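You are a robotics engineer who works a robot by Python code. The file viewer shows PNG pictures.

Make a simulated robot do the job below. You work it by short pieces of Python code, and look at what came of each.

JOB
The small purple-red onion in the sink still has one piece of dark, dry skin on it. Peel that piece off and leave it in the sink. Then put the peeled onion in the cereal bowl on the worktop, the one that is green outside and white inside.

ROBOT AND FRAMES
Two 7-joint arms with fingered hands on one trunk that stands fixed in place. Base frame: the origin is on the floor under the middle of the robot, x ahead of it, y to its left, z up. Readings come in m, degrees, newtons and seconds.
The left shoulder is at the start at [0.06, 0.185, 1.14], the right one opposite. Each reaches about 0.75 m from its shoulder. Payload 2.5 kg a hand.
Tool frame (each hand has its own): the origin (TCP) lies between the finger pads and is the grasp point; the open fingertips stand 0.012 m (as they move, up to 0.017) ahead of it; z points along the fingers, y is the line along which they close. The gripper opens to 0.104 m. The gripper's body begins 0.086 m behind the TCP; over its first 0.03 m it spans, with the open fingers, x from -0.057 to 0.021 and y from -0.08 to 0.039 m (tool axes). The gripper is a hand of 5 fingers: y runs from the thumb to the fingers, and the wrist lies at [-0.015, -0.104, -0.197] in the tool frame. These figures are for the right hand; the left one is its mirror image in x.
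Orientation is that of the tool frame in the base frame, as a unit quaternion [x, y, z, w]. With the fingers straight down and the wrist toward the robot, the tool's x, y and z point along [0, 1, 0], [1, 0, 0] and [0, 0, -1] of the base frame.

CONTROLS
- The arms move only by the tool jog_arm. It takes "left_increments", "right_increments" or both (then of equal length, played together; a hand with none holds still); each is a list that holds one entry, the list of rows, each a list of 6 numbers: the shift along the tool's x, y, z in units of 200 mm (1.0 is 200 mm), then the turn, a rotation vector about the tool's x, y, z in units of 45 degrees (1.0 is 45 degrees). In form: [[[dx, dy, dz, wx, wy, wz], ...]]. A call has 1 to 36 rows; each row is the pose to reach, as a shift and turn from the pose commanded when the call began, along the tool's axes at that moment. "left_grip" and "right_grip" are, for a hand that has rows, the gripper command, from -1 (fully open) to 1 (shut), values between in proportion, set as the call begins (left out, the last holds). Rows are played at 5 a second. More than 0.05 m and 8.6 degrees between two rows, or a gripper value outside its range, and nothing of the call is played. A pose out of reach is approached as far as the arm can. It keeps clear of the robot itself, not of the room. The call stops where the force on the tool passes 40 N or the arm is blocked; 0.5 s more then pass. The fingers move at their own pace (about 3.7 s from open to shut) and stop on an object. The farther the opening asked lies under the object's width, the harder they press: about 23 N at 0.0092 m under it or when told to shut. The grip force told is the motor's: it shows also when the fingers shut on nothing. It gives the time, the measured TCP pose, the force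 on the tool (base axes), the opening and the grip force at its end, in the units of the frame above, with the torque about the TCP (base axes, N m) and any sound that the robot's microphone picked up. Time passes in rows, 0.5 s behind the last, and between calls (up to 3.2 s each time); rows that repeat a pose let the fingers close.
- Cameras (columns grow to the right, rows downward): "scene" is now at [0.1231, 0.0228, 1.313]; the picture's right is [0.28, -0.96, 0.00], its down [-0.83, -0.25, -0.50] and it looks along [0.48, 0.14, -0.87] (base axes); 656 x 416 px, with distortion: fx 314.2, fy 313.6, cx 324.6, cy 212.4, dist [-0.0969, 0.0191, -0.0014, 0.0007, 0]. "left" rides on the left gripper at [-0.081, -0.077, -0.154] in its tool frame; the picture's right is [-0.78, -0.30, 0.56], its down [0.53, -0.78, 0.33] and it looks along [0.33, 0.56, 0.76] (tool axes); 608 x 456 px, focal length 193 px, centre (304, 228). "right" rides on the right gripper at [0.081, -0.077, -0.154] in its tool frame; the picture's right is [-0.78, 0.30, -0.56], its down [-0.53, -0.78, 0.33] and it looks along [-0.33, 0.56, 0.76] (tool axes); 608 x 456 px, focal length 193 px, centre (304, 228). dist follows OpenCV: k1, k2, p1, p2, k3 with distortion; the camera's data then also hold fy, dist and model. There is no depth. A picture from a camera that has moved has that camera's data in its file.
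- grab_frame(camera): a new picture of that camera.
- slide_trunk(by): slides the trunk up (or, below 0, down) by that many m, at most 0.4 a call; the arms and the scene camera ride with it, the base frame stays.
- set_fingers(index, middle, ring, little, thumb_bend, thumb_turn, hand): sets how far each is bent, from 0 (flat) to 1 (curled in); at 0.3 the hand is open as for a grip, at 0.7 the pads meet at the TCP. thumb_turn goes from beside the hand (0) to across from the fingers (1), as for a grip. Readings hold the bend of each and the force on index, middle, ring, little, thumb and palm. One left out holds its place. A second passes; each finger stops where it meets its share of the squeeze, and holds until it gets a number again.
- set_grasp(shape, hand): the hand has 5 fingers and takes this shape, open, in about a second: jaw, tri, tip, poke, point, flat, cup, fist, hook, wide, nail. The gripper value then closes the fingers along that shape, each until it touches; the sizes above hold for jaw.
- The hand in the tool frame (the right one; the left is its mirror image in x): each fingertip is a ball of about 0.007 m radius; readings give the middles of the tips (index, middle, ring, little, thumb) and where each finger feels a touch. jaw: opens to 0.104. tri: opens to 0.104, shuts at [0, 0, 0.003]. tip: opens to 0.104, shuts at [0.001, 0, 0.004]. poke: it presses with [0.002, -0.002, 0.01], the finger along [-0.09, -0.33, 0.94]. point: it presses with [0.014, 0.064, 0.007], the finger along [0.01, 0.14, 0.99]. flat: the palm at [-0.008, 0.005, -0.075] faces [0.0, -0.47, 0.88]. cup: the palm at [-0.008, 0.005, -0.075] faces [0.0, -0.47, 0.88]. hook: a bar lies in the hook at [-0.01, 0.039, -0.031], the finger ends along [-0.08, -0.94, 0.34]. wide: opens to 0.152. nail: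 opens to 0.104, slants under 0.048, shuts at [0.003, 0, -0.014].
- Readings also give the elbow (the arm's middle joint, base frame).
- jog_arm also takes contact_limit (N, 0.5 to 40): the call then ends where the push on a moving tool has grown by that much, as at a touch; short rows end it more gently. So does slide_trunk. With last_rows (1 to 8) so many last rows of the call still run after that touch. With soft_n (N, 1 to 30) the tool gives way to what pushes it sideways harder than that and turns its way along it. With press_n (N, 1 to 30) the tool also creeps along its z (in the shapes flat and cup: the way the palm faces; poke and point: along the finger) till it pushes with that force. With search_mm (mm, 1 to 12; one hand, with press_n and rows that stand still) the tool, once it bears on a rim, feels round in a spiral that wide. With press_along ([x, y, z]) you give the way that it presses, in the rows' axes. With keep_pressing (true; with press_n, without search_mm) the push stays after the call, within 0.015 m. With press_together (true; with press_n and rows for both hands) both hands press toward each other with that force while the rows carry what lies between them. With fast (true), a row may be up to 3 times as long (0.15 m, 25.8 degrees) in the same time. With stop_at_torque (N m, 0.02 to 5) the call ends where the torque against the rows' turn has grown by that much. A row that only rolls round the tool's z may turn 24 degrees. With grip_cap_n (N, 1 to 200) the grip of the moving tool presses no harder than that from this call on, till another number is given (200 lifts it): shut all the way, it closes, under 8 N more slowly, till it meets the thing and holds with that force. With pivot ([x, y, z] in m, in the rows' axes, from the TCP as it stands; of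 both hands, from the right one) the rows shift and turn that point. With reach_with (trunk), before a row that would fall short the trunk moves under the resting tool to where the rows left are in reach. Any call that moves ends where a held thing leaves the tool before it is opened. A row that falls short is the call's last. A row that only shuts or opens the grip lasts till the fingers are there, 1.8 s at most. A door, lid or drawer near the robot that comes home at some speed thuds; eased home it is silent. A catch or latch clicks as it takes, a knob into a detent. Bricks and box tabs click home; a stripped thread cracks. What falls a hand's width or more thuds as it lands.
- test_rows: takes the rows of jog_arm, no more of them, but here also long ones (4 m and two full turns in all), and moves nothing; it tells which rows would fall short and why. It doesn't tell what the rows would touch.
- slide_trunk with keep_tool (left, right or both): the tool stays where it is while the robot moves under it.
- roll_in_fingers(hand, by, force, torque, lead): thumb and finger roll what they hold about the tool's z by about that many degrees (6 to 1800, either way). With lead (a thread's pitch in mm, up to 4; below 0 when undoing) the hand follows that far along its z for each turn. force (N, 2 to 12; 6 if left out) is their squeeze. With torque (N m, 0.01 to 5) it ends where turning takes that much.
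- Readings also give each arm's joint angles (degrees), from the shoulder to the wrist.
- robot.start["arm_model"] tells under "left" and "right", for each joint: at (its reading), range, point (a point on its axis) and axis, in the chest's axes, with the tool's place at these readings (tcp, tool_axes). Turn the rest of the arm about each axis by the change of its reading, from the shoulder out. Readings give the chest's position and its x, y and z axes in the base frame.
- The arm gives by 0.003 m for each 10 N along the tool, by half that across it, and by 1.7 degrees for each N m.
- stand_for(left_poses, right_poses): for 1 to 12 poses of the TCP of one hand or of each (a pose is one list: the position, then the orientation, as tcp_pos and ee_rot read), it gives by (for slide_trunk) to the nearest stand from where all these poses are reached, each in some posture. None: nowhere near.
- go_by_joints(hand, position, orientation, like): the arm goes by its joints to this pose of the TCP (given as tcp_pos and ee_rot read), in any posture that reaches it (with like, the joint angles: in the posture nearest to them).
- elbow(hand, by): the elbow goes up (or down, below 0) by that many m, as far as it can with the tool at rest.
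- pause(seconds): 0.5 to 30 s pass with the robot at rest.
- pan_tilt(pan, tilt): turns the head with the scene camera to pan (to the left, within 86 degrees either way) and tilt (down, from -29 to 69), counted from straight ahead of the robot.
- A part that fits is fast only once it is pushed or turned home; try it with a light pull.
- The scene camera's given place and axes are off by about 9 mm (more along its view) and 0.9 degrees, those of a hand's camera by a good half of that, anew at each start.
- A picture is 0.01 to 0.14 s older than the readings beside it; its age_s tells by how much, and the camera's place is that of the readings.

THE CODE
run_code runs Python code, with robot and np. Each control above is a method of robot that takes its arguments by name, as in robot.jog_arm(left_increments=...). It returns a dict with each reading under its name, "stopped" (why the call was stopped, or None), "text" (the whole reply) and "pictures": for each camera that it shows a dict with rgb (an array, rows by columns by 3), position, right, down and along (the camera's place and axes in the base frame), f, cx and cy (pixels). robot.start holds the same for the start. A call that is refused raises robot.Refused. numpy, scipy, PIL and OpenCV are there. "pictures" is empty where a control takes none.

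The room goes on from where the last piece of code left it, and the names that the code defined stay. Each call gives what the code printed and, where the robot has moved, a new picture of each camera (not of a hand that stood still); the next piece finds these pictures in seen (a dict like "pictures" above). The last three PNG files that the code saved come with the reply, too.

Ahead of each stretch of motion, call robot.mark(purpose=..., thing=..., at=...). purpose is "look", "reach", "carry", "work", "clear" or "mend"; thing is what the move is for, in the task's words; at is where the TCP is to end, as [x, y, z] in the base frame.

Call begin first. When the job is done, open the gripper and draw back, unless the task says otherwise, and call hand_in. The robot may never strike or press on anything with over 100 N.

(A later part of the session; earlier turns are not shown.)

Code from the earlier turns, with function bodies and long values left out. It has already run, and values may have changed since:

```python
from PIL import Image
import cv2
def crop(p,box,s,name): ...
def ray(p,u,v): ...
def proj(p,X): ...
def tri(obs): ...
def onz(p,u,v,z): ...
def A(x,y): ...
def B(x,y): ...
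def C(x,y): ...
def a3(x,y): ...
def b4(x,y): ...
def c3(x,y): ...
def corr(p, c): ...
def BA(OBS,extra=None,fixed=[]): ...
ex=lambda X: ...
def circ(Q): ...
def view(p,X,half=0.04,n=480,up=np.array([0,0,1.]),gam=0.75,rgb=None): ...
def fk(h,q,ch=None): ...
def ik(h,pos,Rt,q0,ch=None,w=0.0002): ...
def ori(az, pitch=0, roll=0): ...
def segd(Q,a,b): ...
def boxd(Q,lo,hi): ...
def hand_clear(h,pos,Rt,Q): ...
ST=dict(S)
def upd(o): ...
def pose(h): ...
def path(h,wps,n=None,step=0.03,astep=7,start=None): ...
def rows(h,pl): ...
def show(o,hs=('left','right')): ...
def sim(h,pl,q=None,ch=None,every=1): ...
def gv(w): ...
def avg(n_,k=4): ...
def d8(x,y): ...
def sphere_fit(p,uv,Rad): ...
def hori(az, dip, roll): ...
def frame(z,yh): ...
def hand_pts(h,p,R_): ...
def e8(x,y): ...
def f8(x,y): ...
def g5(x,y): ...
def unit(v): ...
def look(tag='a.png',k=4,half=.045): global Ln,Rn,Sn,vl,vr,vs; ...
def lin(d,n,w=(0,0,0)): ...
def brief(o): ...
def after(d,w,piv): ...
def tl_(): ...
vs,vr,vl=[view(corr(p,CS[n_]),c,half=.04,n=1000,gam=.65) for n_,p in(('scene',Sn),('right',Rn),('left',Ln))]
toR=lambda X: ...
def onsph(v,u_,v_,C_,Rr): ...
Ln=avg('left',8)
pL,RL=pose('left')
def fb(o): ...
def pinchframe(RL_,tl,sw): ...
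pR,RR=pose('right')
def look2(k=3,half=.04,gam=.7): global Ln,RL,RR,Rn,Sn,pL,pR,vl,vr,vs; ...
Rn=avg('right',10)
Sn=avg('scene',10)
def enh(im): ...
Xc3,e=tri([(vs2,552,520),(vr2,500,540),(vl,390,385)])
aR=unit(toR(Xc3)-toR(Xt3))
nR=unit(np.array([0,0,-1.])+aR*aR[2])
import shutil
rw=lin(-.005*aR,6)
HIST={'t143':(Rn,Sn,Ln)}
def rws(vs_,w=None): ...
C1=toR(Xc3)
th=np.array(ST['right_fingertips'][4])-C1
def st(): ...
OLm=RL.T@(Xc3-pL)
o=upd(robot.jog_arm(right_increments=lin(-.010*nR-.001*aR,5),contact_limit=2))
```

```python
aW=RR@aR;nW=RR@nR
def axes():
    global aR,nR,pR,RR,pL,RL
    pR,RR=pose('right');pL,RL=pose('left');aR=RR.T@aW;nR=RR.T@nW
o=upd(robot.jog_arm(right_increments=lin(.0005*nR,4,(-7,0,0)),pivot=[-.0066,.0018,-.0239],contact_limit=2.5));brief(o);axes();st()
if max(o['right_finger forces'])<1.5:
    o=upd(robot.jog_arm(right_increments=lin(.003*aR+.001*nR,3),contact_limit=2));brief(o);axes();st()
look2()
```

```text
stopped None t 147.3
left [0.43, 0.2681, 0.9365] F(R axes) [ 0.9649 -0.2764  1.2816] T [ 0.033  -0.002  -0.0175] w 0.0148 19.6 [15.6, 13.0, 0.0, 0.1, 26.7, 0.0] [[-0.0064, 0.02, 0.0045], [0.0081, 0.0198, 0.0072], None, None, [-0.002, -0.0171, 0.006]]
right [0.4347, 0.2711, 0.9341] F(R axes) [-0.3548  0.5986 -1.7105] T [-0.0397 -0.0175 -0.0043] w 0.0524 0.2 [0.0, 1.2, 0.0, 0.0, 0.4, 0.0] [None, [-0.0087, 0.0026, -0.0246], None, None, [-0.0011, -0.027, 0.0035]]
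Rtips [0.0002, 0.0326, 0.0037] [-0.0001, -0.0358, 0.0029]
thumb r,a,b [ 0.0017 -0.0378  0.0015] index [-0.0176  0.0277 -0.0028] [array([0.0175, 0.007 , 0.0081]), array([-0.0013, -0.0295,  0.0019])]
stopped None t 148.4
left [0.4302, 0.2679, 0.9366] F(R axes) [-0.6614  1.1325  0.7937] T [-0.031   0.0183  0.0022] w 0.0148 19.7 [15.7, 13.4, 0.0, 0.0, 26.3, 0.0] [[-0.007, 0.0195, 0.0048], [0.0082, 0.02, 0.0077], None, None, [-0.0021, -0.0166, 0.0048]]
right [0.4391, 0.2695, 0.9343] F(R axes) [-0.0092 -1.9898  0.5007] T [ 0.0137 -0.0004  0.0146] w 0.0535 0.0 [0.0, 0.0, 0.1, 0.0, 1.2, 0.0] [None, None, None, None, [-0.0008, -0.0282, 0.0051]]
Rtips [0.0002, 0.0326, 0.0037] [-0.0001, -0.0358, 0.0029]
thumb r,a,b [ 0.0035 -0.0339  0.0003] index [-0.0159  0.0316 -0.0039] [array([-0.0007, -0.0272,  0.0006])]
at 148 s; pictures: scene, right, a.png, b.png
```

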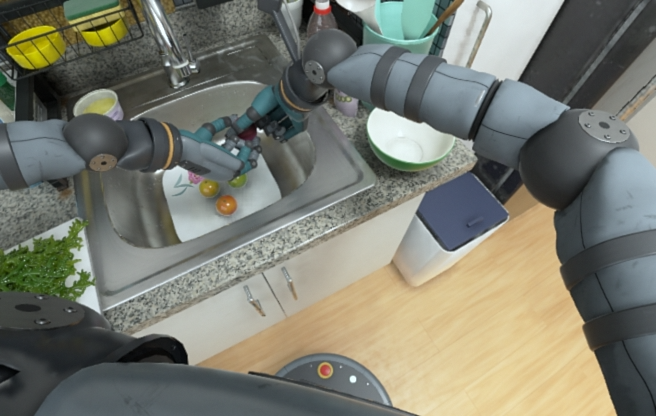

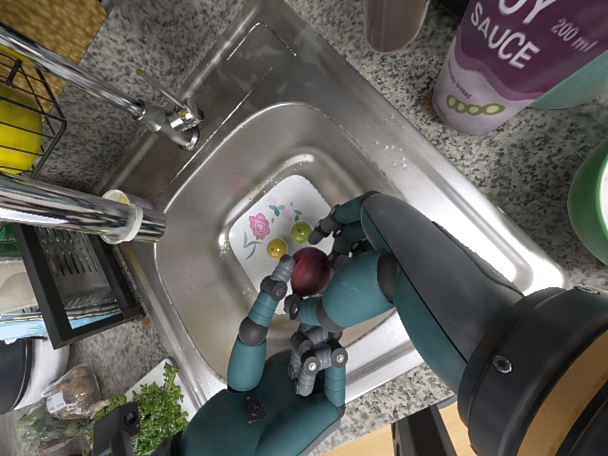

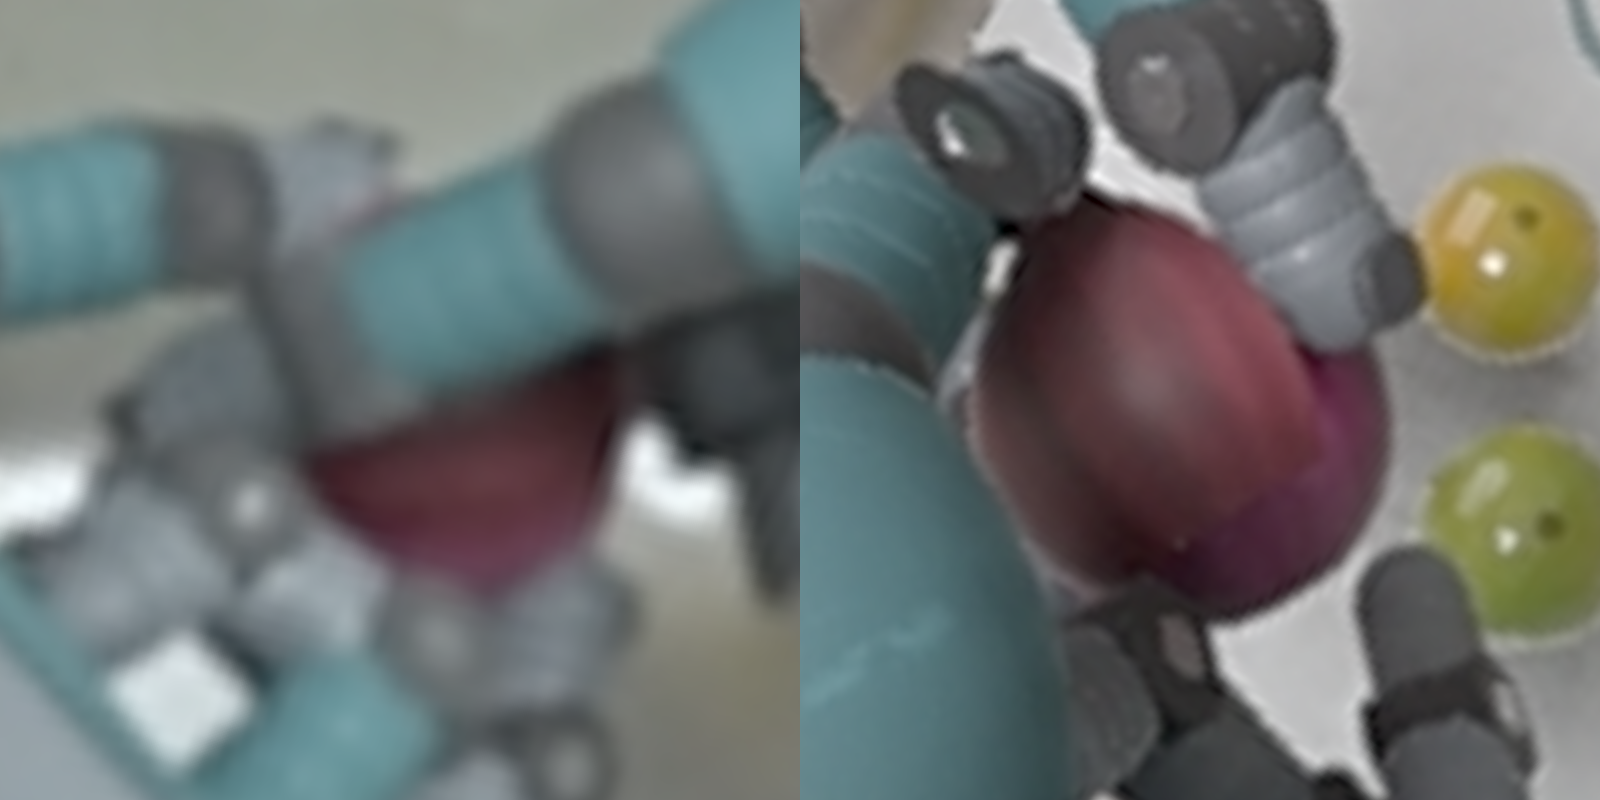

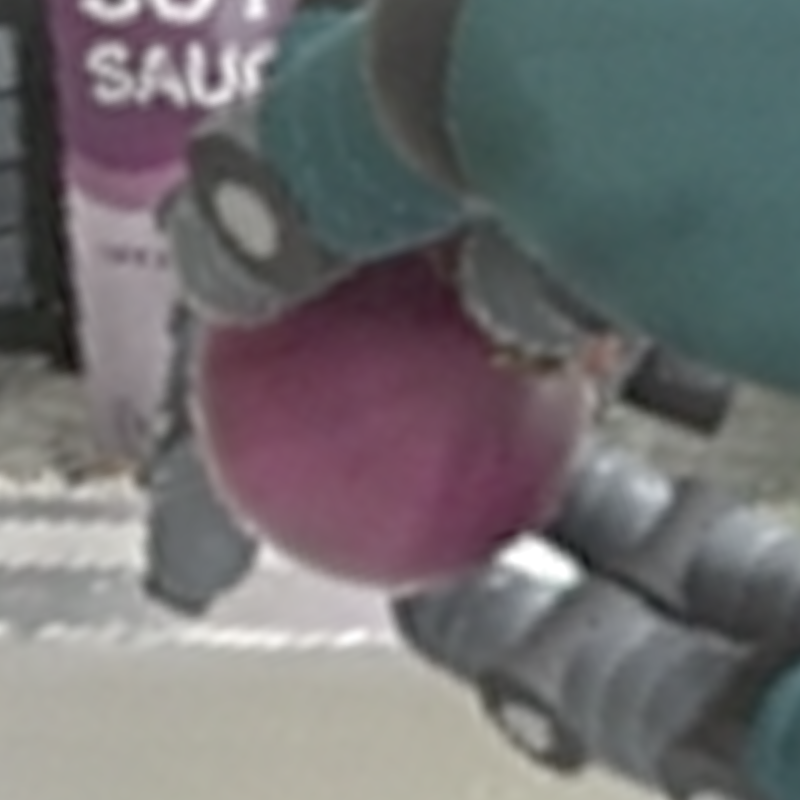

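```python
HIST['t148']=(Rn,Sn,Ln)
o=upd(robot.jog_arm(right_increments=lin(.003*aR+.006*nR,5)));brief(o);axes();st()
look2()
```

```text
stopped None t 149.9
left [0.4302, 0.2678, 0.9365] F(R axes) [-0.8136  1.1746 -0.297 ] T [-0.025  -0.0074 -0.0179] w 0.0148 20.0 [15.5, 13.3, 0.1, 0.1, 26.2, 0.1] [[-0.007, 0.0195, 0.0047], [0.0082, 0.0198, 0.0063], None, None, [-0.0021, -0.0161, 0.005]]
right [0.4424, 0.264, 0.9376] F(R axes) [-0.3051 -1.8     1.0568] T [ 0.0002 -0.0197 -0.0146] w 0.0513 0.0 [0.0, 0.0, 0.1, 0.0, 0.6, 0.0] [None, None, None, None, [-0.0005, -0.0269, 0.0053]]
Rtips [0.0002, 0.0326, 0.0037] [-0.0004, -0.033, 0.0026]
thumb r,a,b [ 0.0096 -0.0285  0.0008] index [-0.0091  0.0343 -0.0036] [array([ 0.0053, -0.0233,  0.0005])]
at 150 s; pictures: scene, right, a.png, b.png
```

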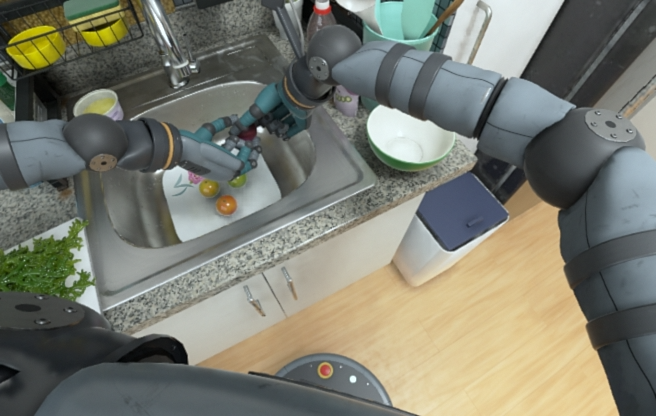

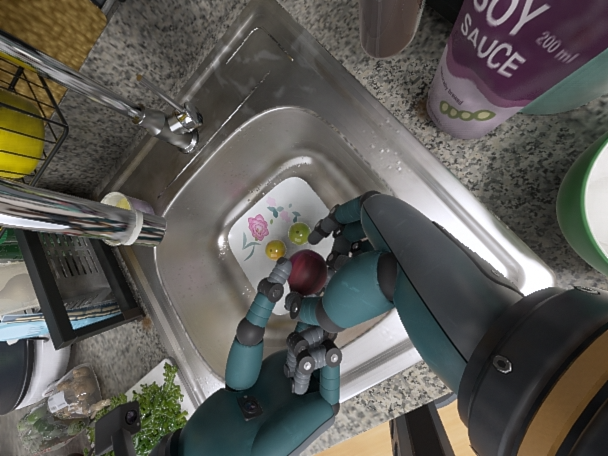

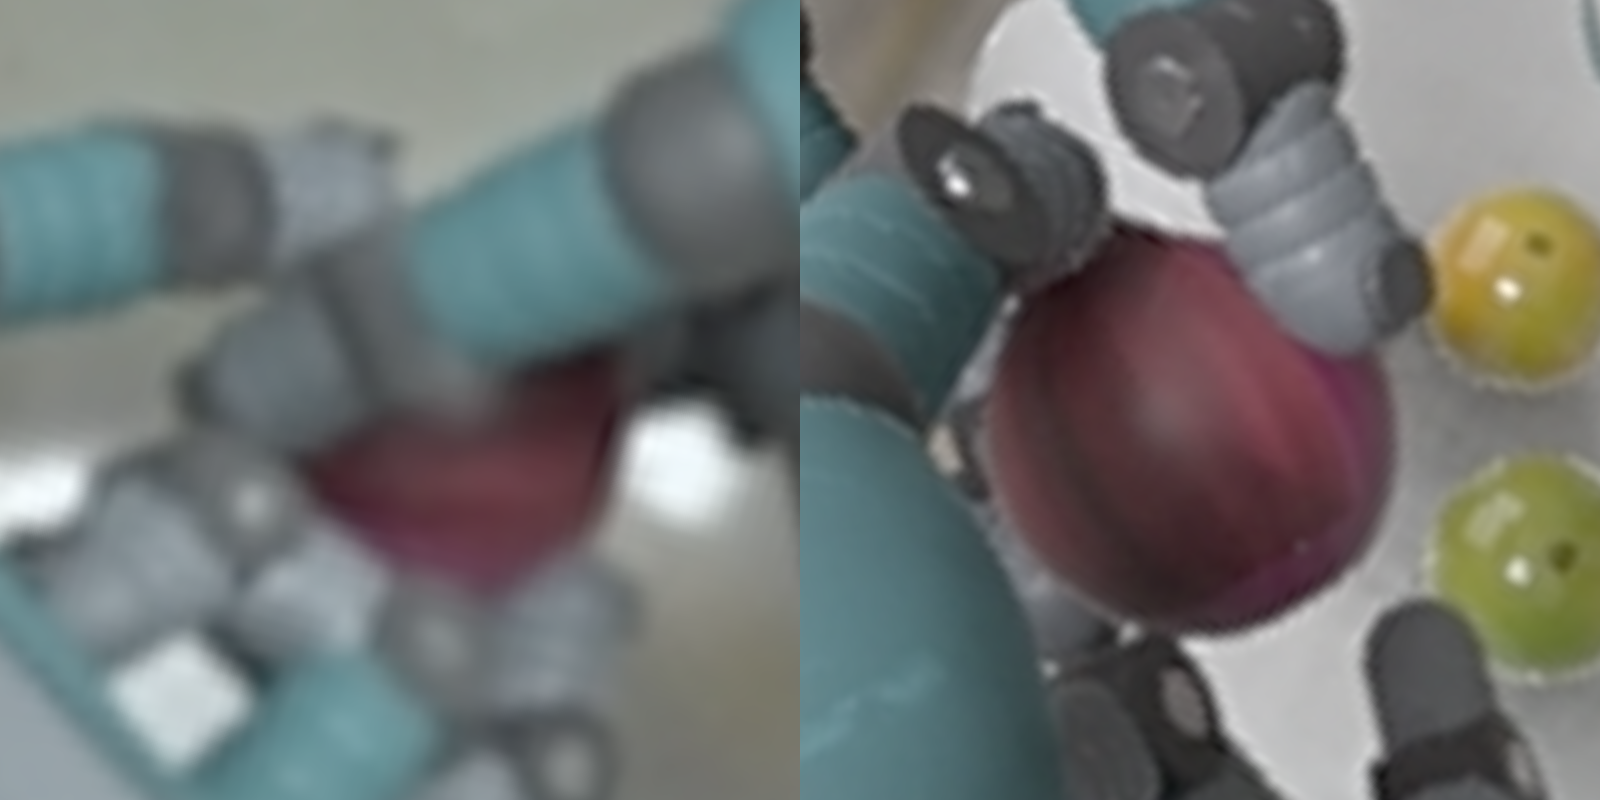

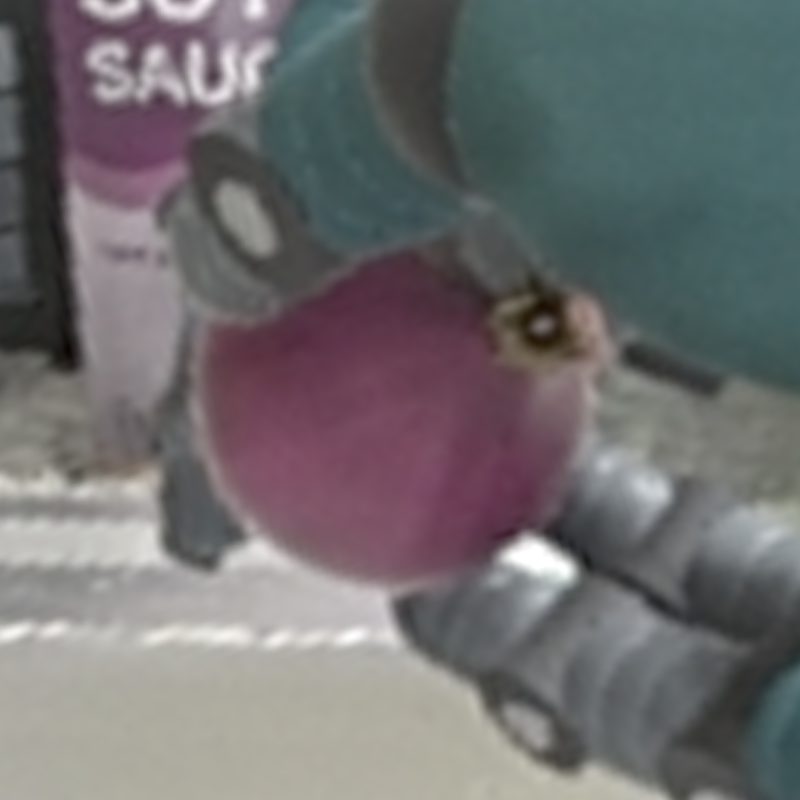

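```python
HIST['t150']=(Rn,Sn,Ln)
def thumb_to(pts_,idx=4,ref=None):
    axes();C1=toR(pL+RL@OLm);bR=np.cross(aR,nR);t0=np.array(ST['right_fingertips'][idx]) if ref is None else np.array(ref)
    return rws([C1+r_*nR+a_*aR+b_*bR-t0 for r_,a_,b_ in pts_])
print('b in L',RL.T@np.cross(aW,nW))
robot.mark(purpose='work',thing='the dry skin: slide it off toward the tuft with a light touch',at=(pR+.015*nW+.01*aW).tolist())
rw=thumb_to([(.018,-.027,0),(.028,-.02,0),(.034,-.008,0),(.034,.006,0),(.030,.015,0),(.027,.017,0)])
o=upd(robot.jog_arm(right_increments=rw,left_increments=[[[0]*6]*6],left_grip=1,grip_cap_n=12));brief(o);axes();st()
look2(k=2);shutil.copy('a.png','c.png')
o=upd(robot.jog_arm(right_increments=thumb_to([(.0262,.015,0),(.0258,.013,.0005),(.0258,.011,.001),(.0258,.009,.002),(.0258,.009,.002)])));brief(o);axes();st()
look2(k=2)
```

```text
b in L [ 0.2751  0.9183 -0.2848]
stopped None t 151.5
left [0.43, 0.268, 0.9366] F(R axes) [-0.518   0.5348  0.5056] T [-0.0261  0.0017  0.0248] w 0.015 11.6 [10.6, 9.9, 0.1, 0.1, 20.5, 0.0] [[-0.0088, 0.0178, 0.005], [0.0068, 0.0198, 0.0052], None, None, [-0.0016, -0.0177, 0.0049]]
right [0.4844, 0.2424, 0.929] F(R axes) [ 0.062  -0.3048  0.2079] T [-0.0038  0.0222 -0.0096] w 0.0519 0.1 [0.0, 0.1, 0.0, 0.0, 0.0, 0.0] None
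Rtips [0.0002, 0.0326, 0.0037] [-0.0006, -0.0345, 0.0024]
thumb r,a,b [0.0261 0.0158 0.0003] index [ 0.0067  0.0798 -0.0044] []
stopped None t 152.6
left [0.4296, 0.268, 0.9364] F(R axes) [-0.0835 -0.603   0.1986] T [ 0.0353 -0.0055 -0.0472] w 0.0155 12.0 [12.2, 9.6, 0.0, 0.0, 20.0, 0.0] [[-0.008, 0.0188, 0.0049], [0.0067, 0.0179, 0.0049], None, None, [-0.0033, -0.0171, 0.0046]]
right [0.4776, 0.2425, 0.9324] F(R axes) [ 0.6482 -0.0504 -0.8873] T [0.0532 0.0368 0.0334] w 0.0518 0.1 [0.0, 0.0, 0.1, 0.0, 1.0, 0.1] [None, None, None, None, [0.0019, -0.0367, 0.0113]]
Rtips [0.0002, 0.0326, 0.0037] [0.0003, -0.0331, 0.0036]
thumb r,a,b [0.026  0.0096 0.0004] index [ 0.0081  0.0727 -0.0033] [array([ 0.0197,  0.004 , -0.0011])]
at 153 s; pictures: scene, right, c.png, a.png, b.png
```

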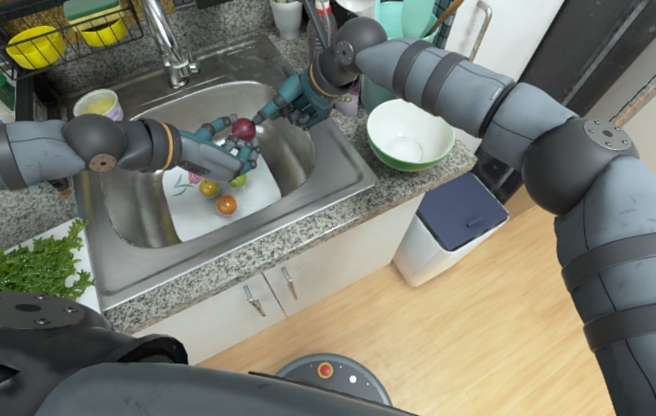

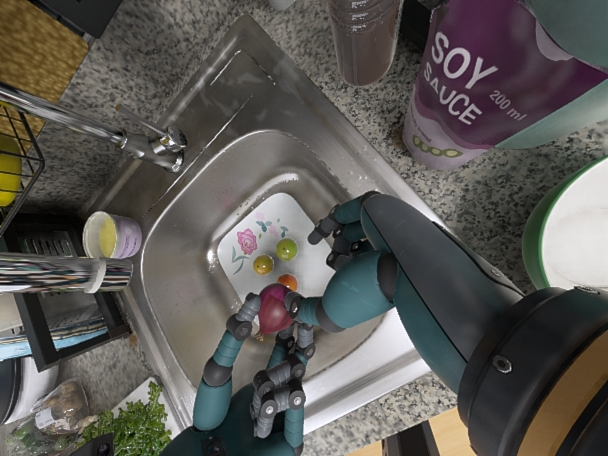

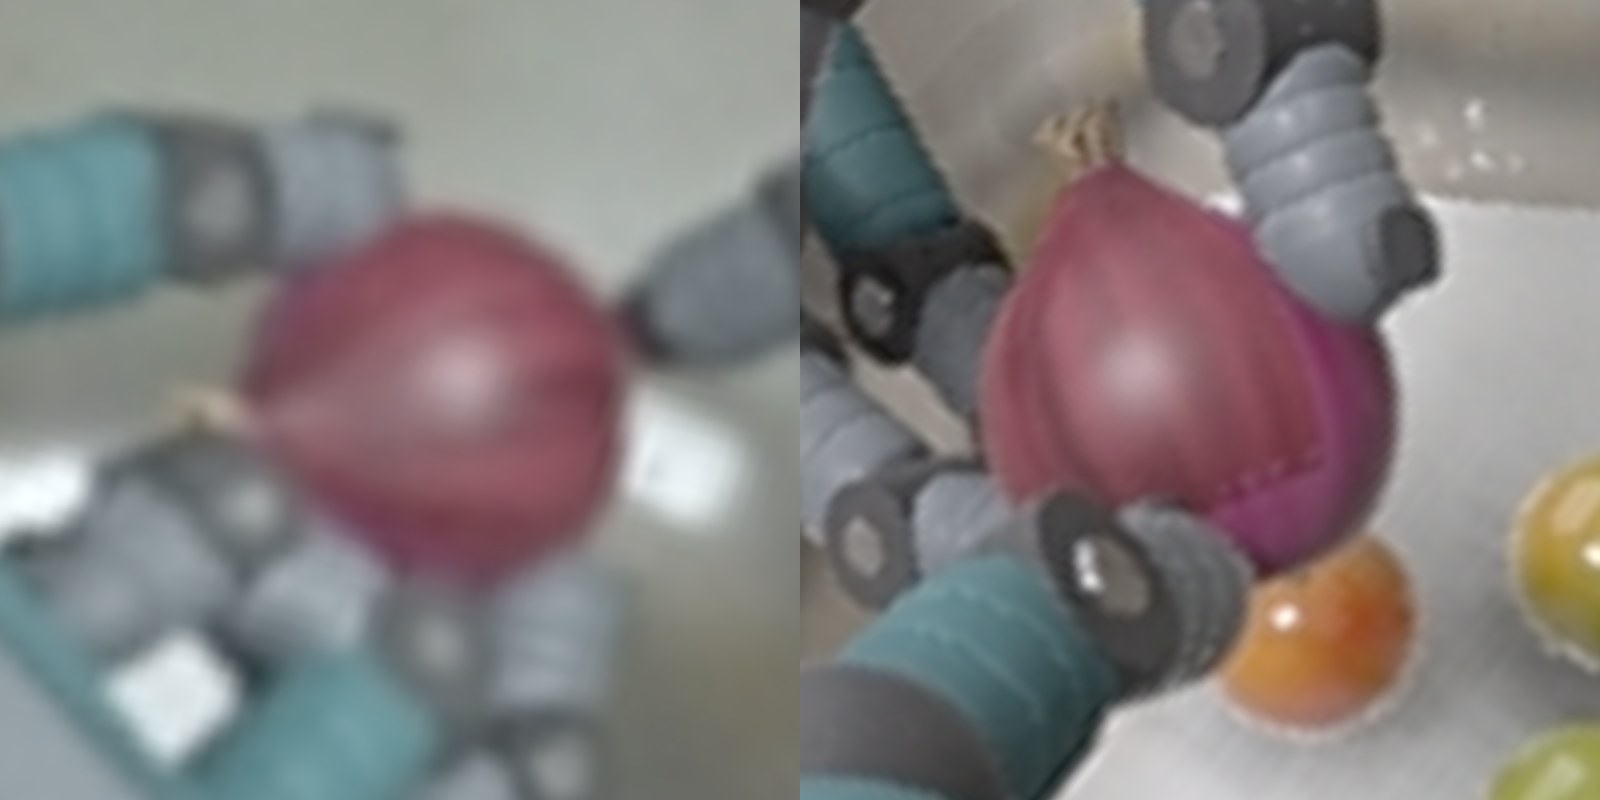

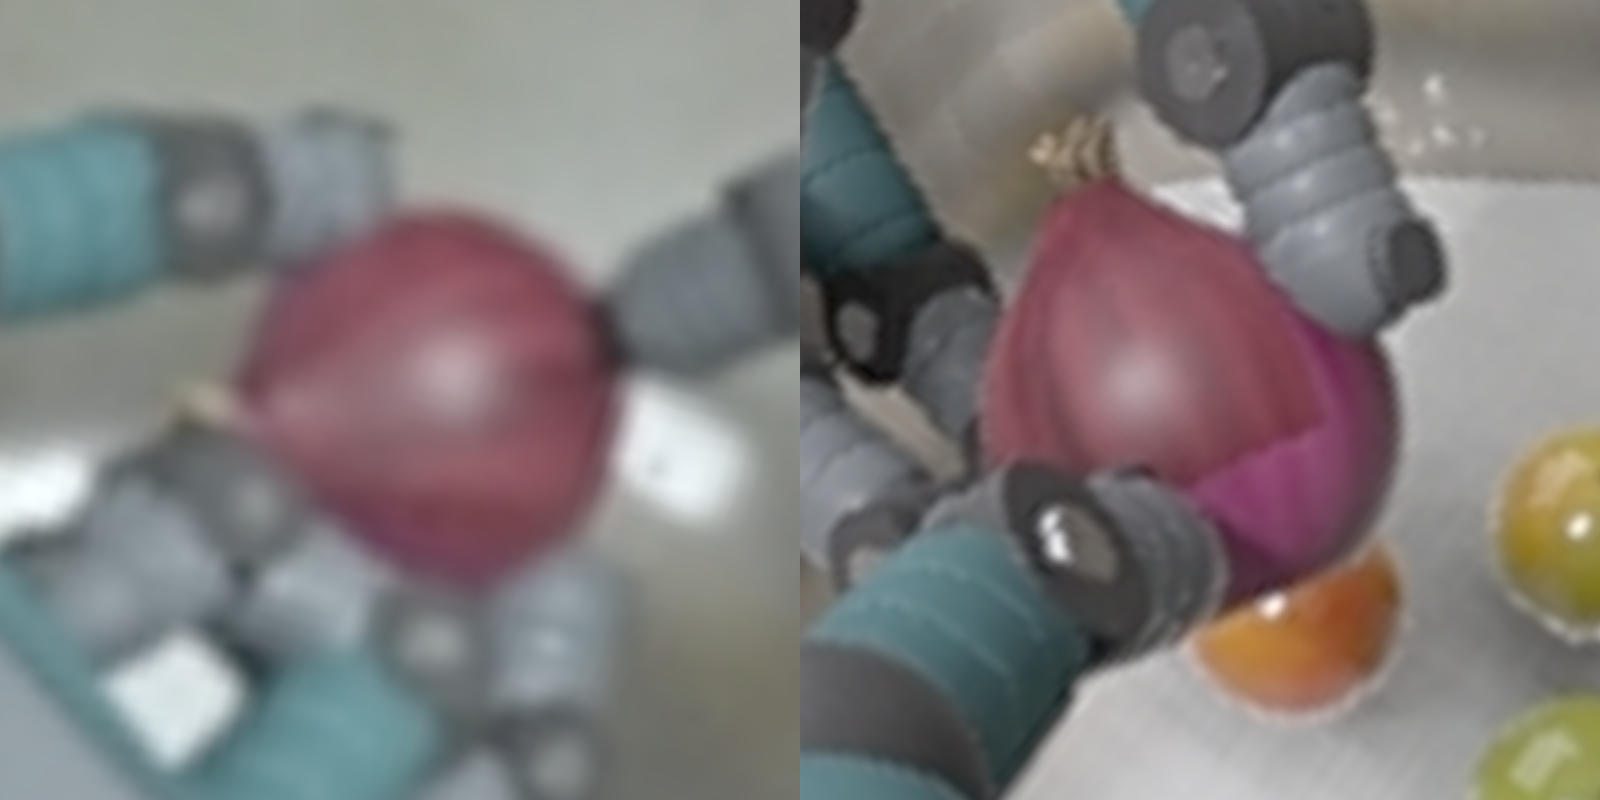

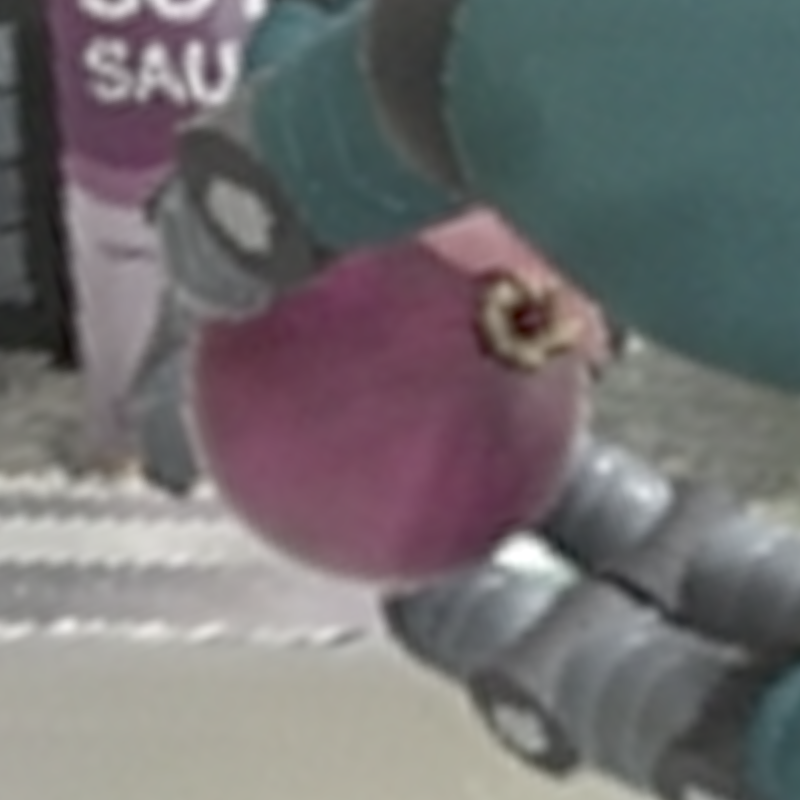

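```python
bR=np.cross(aR,nR)
def step(d,n=3):
    global o
    rw=lin(d,n);rw[0]+=[rw[0][-1]]
    o=upd(robot.jog_arm(right_increments=rw));axes()
    F=RR.T@(np.array(o['left_mean force'])-np.array(o['right_mean force']))/2 if 'left_mean force' in o else RR.T@(np.array(o['left_contact_force'])-np.array(o['right_contact_force']))/2
    print(o['stopped'],o.get('heard'),'F r,a,b',np.round([F@nR,F@aR,F@np.cross(aR,nR)],1),o['right_finger forces'],o['left_finger forces']);st()
    look2(k=2,half=.036);return np.vstack([cv2.resize(vr['rgb'],(600,600)),cv2.resize(vs['rgb'],(600,600))])
ims=[step(-.003*aR+.001*bR) for i in range(2)]
Image.fromarray(np.hstack(ims)).save('c.png')
```

```text
None None F r,a,b [-2.6 -1.2  0.6] [0.1, 0.0, 0.0, 0.0, 2.9, 0.1] [12.6, 9.5, 0.1, 0.1, 19.9, 0.0]
thumb r,a,b [0.0252 0.0085 0.0025] index [ 0.0071  0.0729 -0.0023] [array([ 0.0184,  0.0028, -0.0005])]
None None F r,a,b [-2.3 -0.6 -0. ] [0.0, 0.1, 0.1, 0.0, 2.3, 0.0] [12.0, 10.2, 0.0, 0.0, 20.8, 0.1]
thumb r,a,b [0.0278 0.0017 0.0059] index [0.0082 0.0666 0.0011] [array([ 0.0215, -0.0045,  0.0042])]
at 155 s; pictures: scene, right, a.png, b.png, c.png
```

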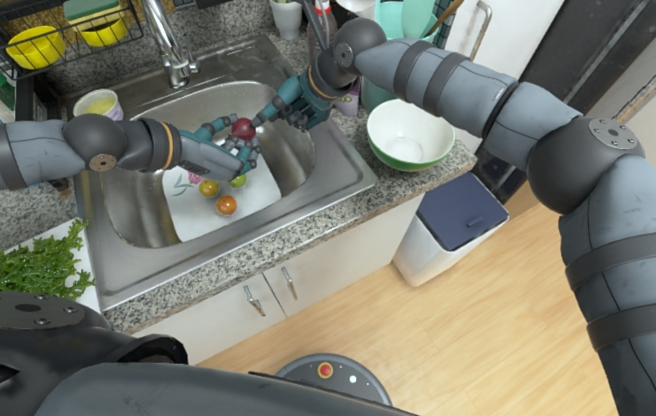

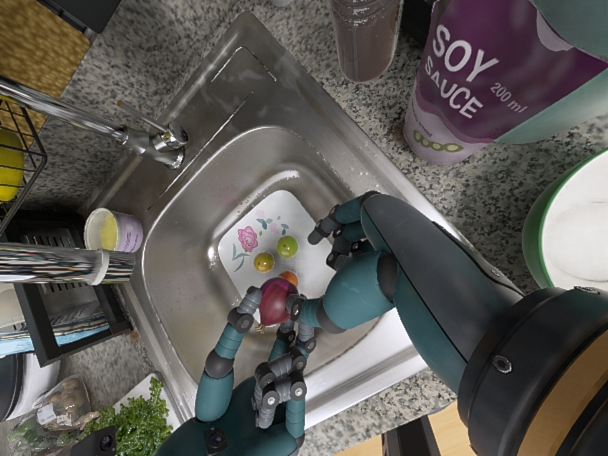

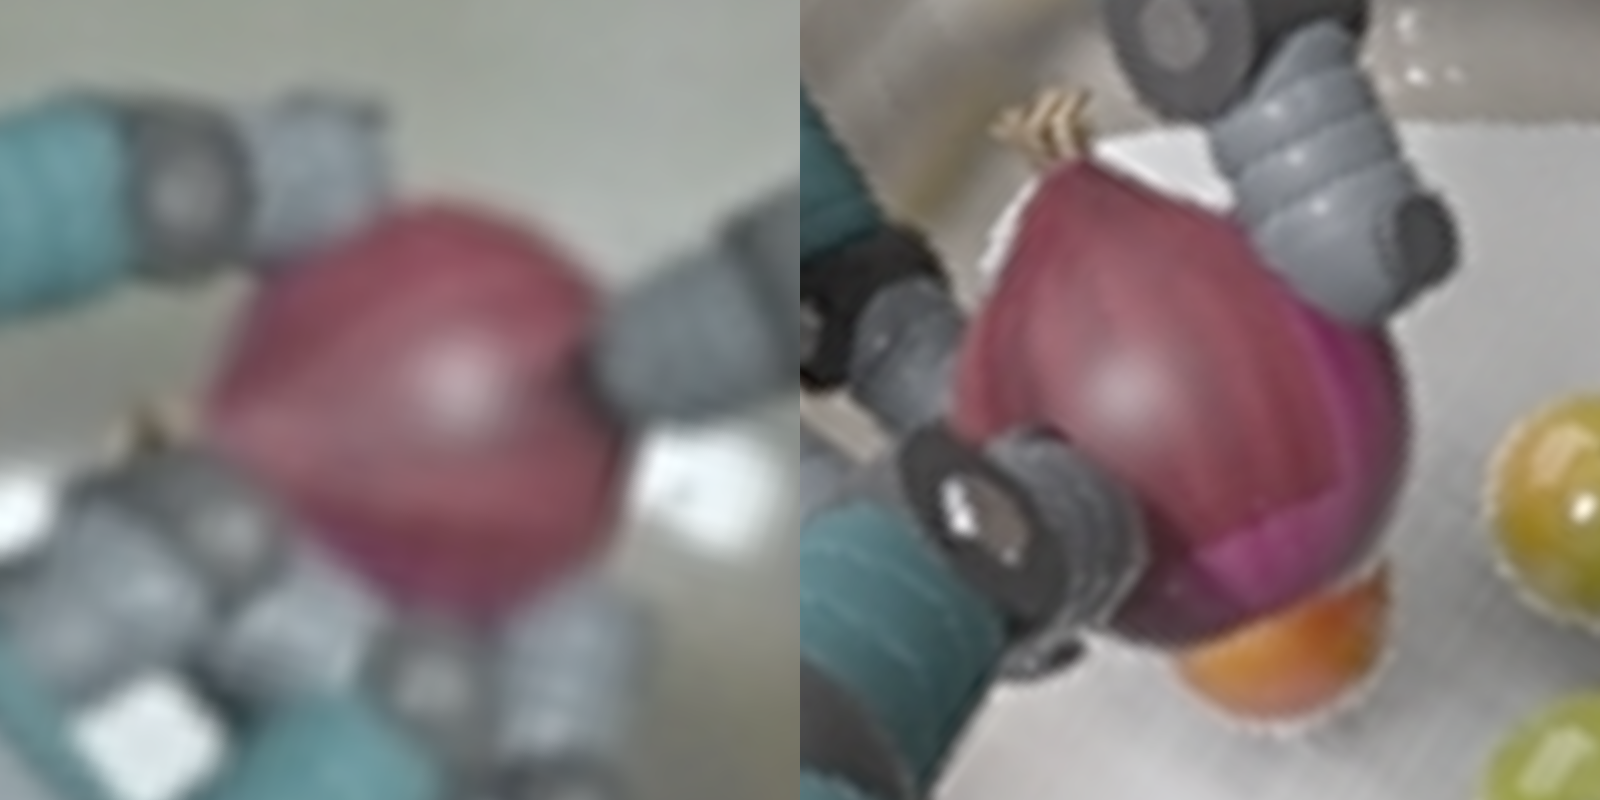

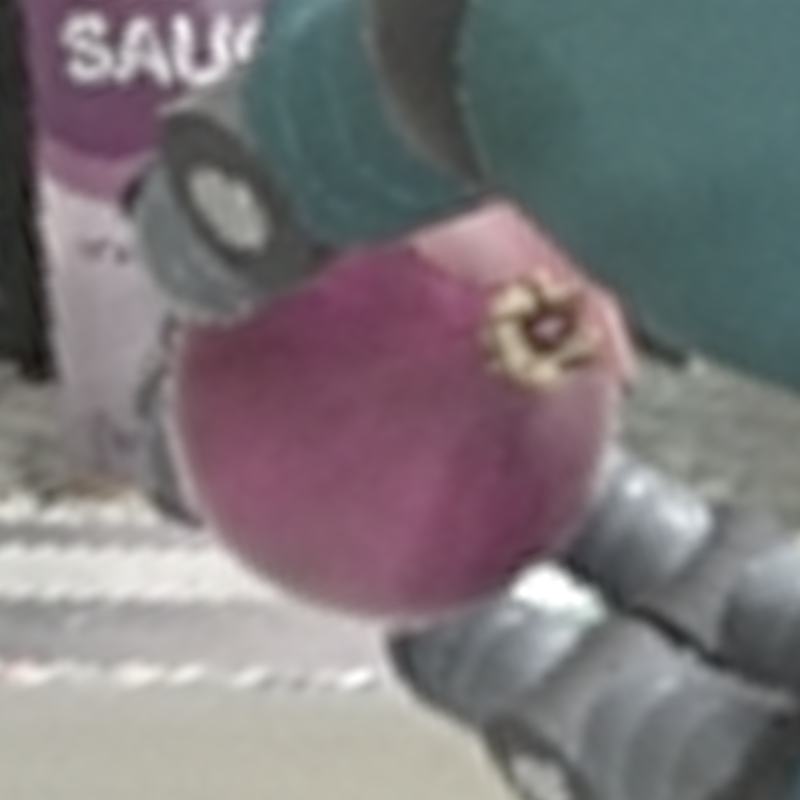

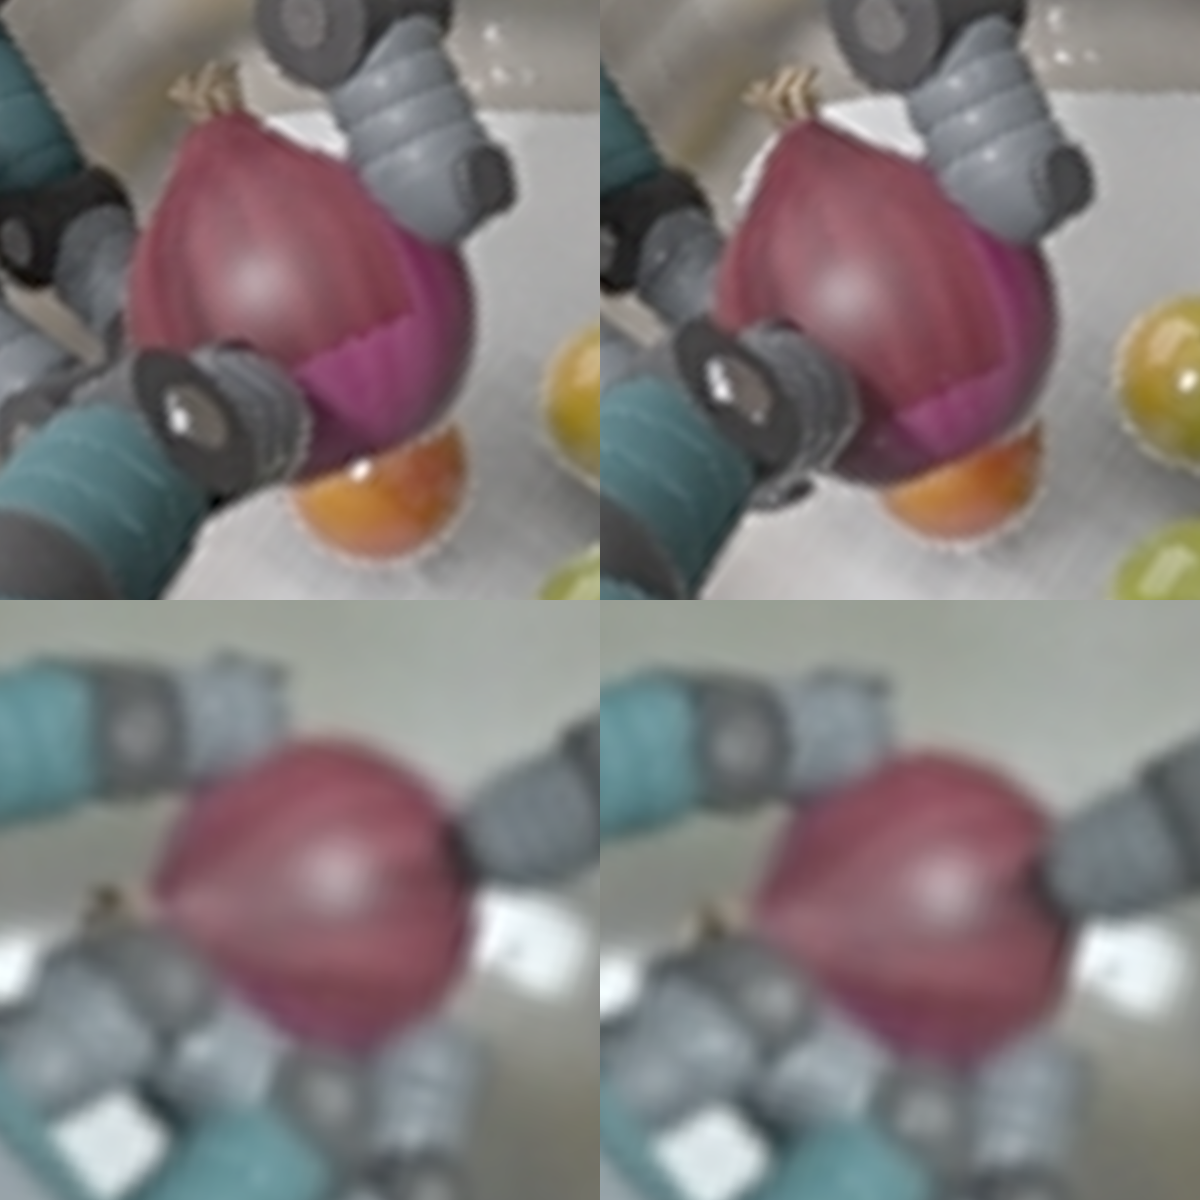

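```python
HIST['t155']=(Rn,Sn,Ln)
o=upd(robot.jog_arm(right_increments=rws([.002*nR-.0015*aR,.006*nR-.003*aR,.012*nR-.001*aR,.014*nR+.006*aR])));brief(o);axes();st()
look2(half=.036);HIST['t157']=(Rn,Sn,Ln)
```

```text
stopped None t 155.9
left [0.4307, 0.2682, 0.9378] F(R axes) [-0.0534  0.5591  0.0673] T [0.0181 0.0076 0.0106] w 0.0157 11.6 [11.1, 10.9, 0.0, 0.1, 20.3, 0.0] [[-0.0084, 0.0183, 0.0041], [0.0069, 0.0189, 0.0062], None, None, [-0.0026, -0.0185, 0.0052]]
right [0.4796, 0.2323, 0.9402] F(R axes) [-0.1866 -0.5267 -0.527 ] T [-0.0047  0.0116  0.0185] w 0.0523 0.1 [0.1, 0.0, 0.0, 0.0, 0.0, 0.1] None
Rtips [0.0002, 0.0326, 0.0037] [0.0003, -0.0342, 0.0027]
thumb r,a,b [0.0388 0.0093 0.0039] index [ 0.02    0.0733 -0.    ] []
at 156 s; pictures: scene, right, a.png, b.png
```

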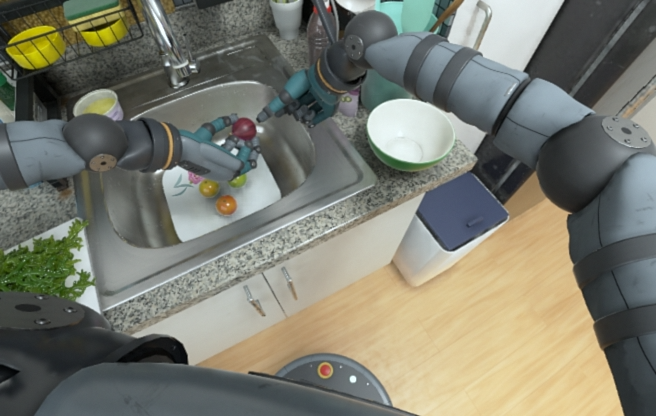

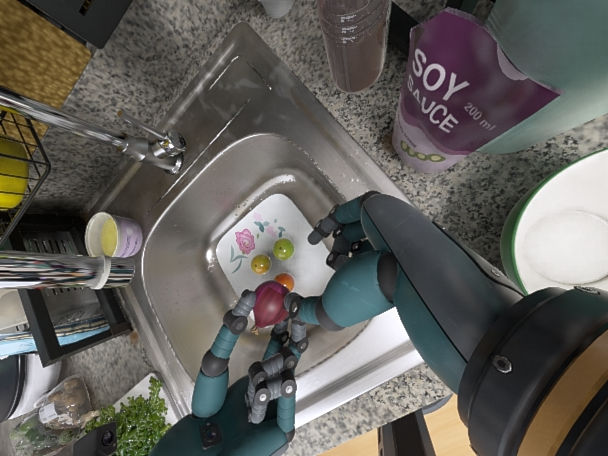

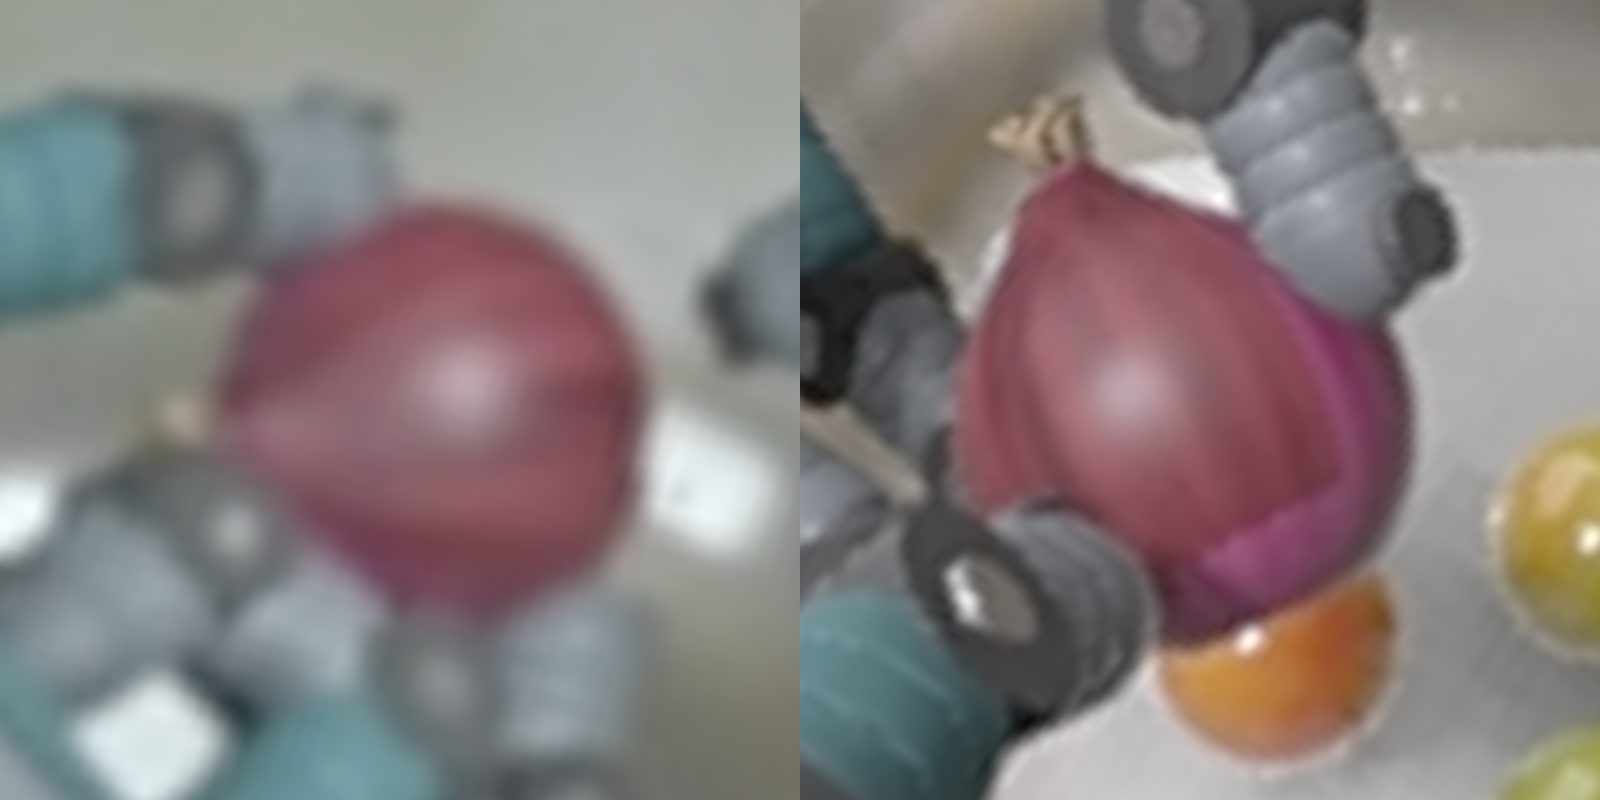

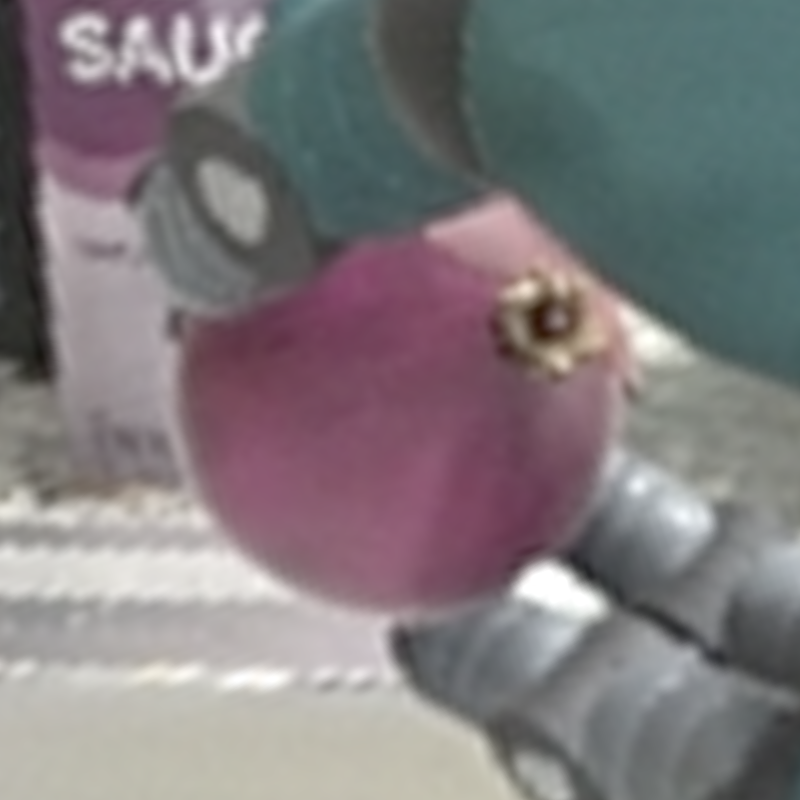

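```python
axes();C=pL+RL@OLm;bW=np.cross(aW,nW)
nW2=unit(nW+.05*bW)
RK=frame(-(np.cos(np.radians(4))*nW2+np.sin(np.radians(4))*aW),aW)
T=C-.003*aW-RK[:,2]*.036
robot.mark(purpose='work',thing='the dry skin: slide it off toward the tuft with two fingertips',at=(T-.015*aW).tolist())
pl=path('right',[(T-RK[:,2]*.012+.015*aW,RK),(T,RK)],n=10)
o=upd(robot.jog_arm(right_increments=rows('right',pl),right_grip=gv(.001)));brief(o);axes();st()
look2(half=.036)
```

```text
stopped None t 158.4
left [0.4307, 0.2683, 0.9378] F(R axes) [ 0.0661 -0.0203  0.0722] T [-0.0236  0.017   0.0125] w 0.0157 12.1 [11.1, 10.7, 0.0, 0.1, 20.4, 0.1] [[-0.0078, 0.0182, 0.0048], [0.0068, 0.0191, 0.0061], None, None, [-0.002, -0.018, 0.0048]]
right [0.4423, 0.2397, 0.9616] F(R axes) [-0.2932 -0.0077 -0.7028] T [-0.001  -0.003  -0.0138] w 0.0001 3.1 [0.0, 0.1, 0.0, 0.1, 0.0, 0.0] None
Rtips [0.0002, 0.007, 0.0041] [-0.0004, -0.0041, 0.0036]
thumb r,a,b [ 0.0328 -0.0048  0.0041] index [0.0315 0.0062 0.0034] []
at 158 s; pictures: scene, right, a.png, b.png
```

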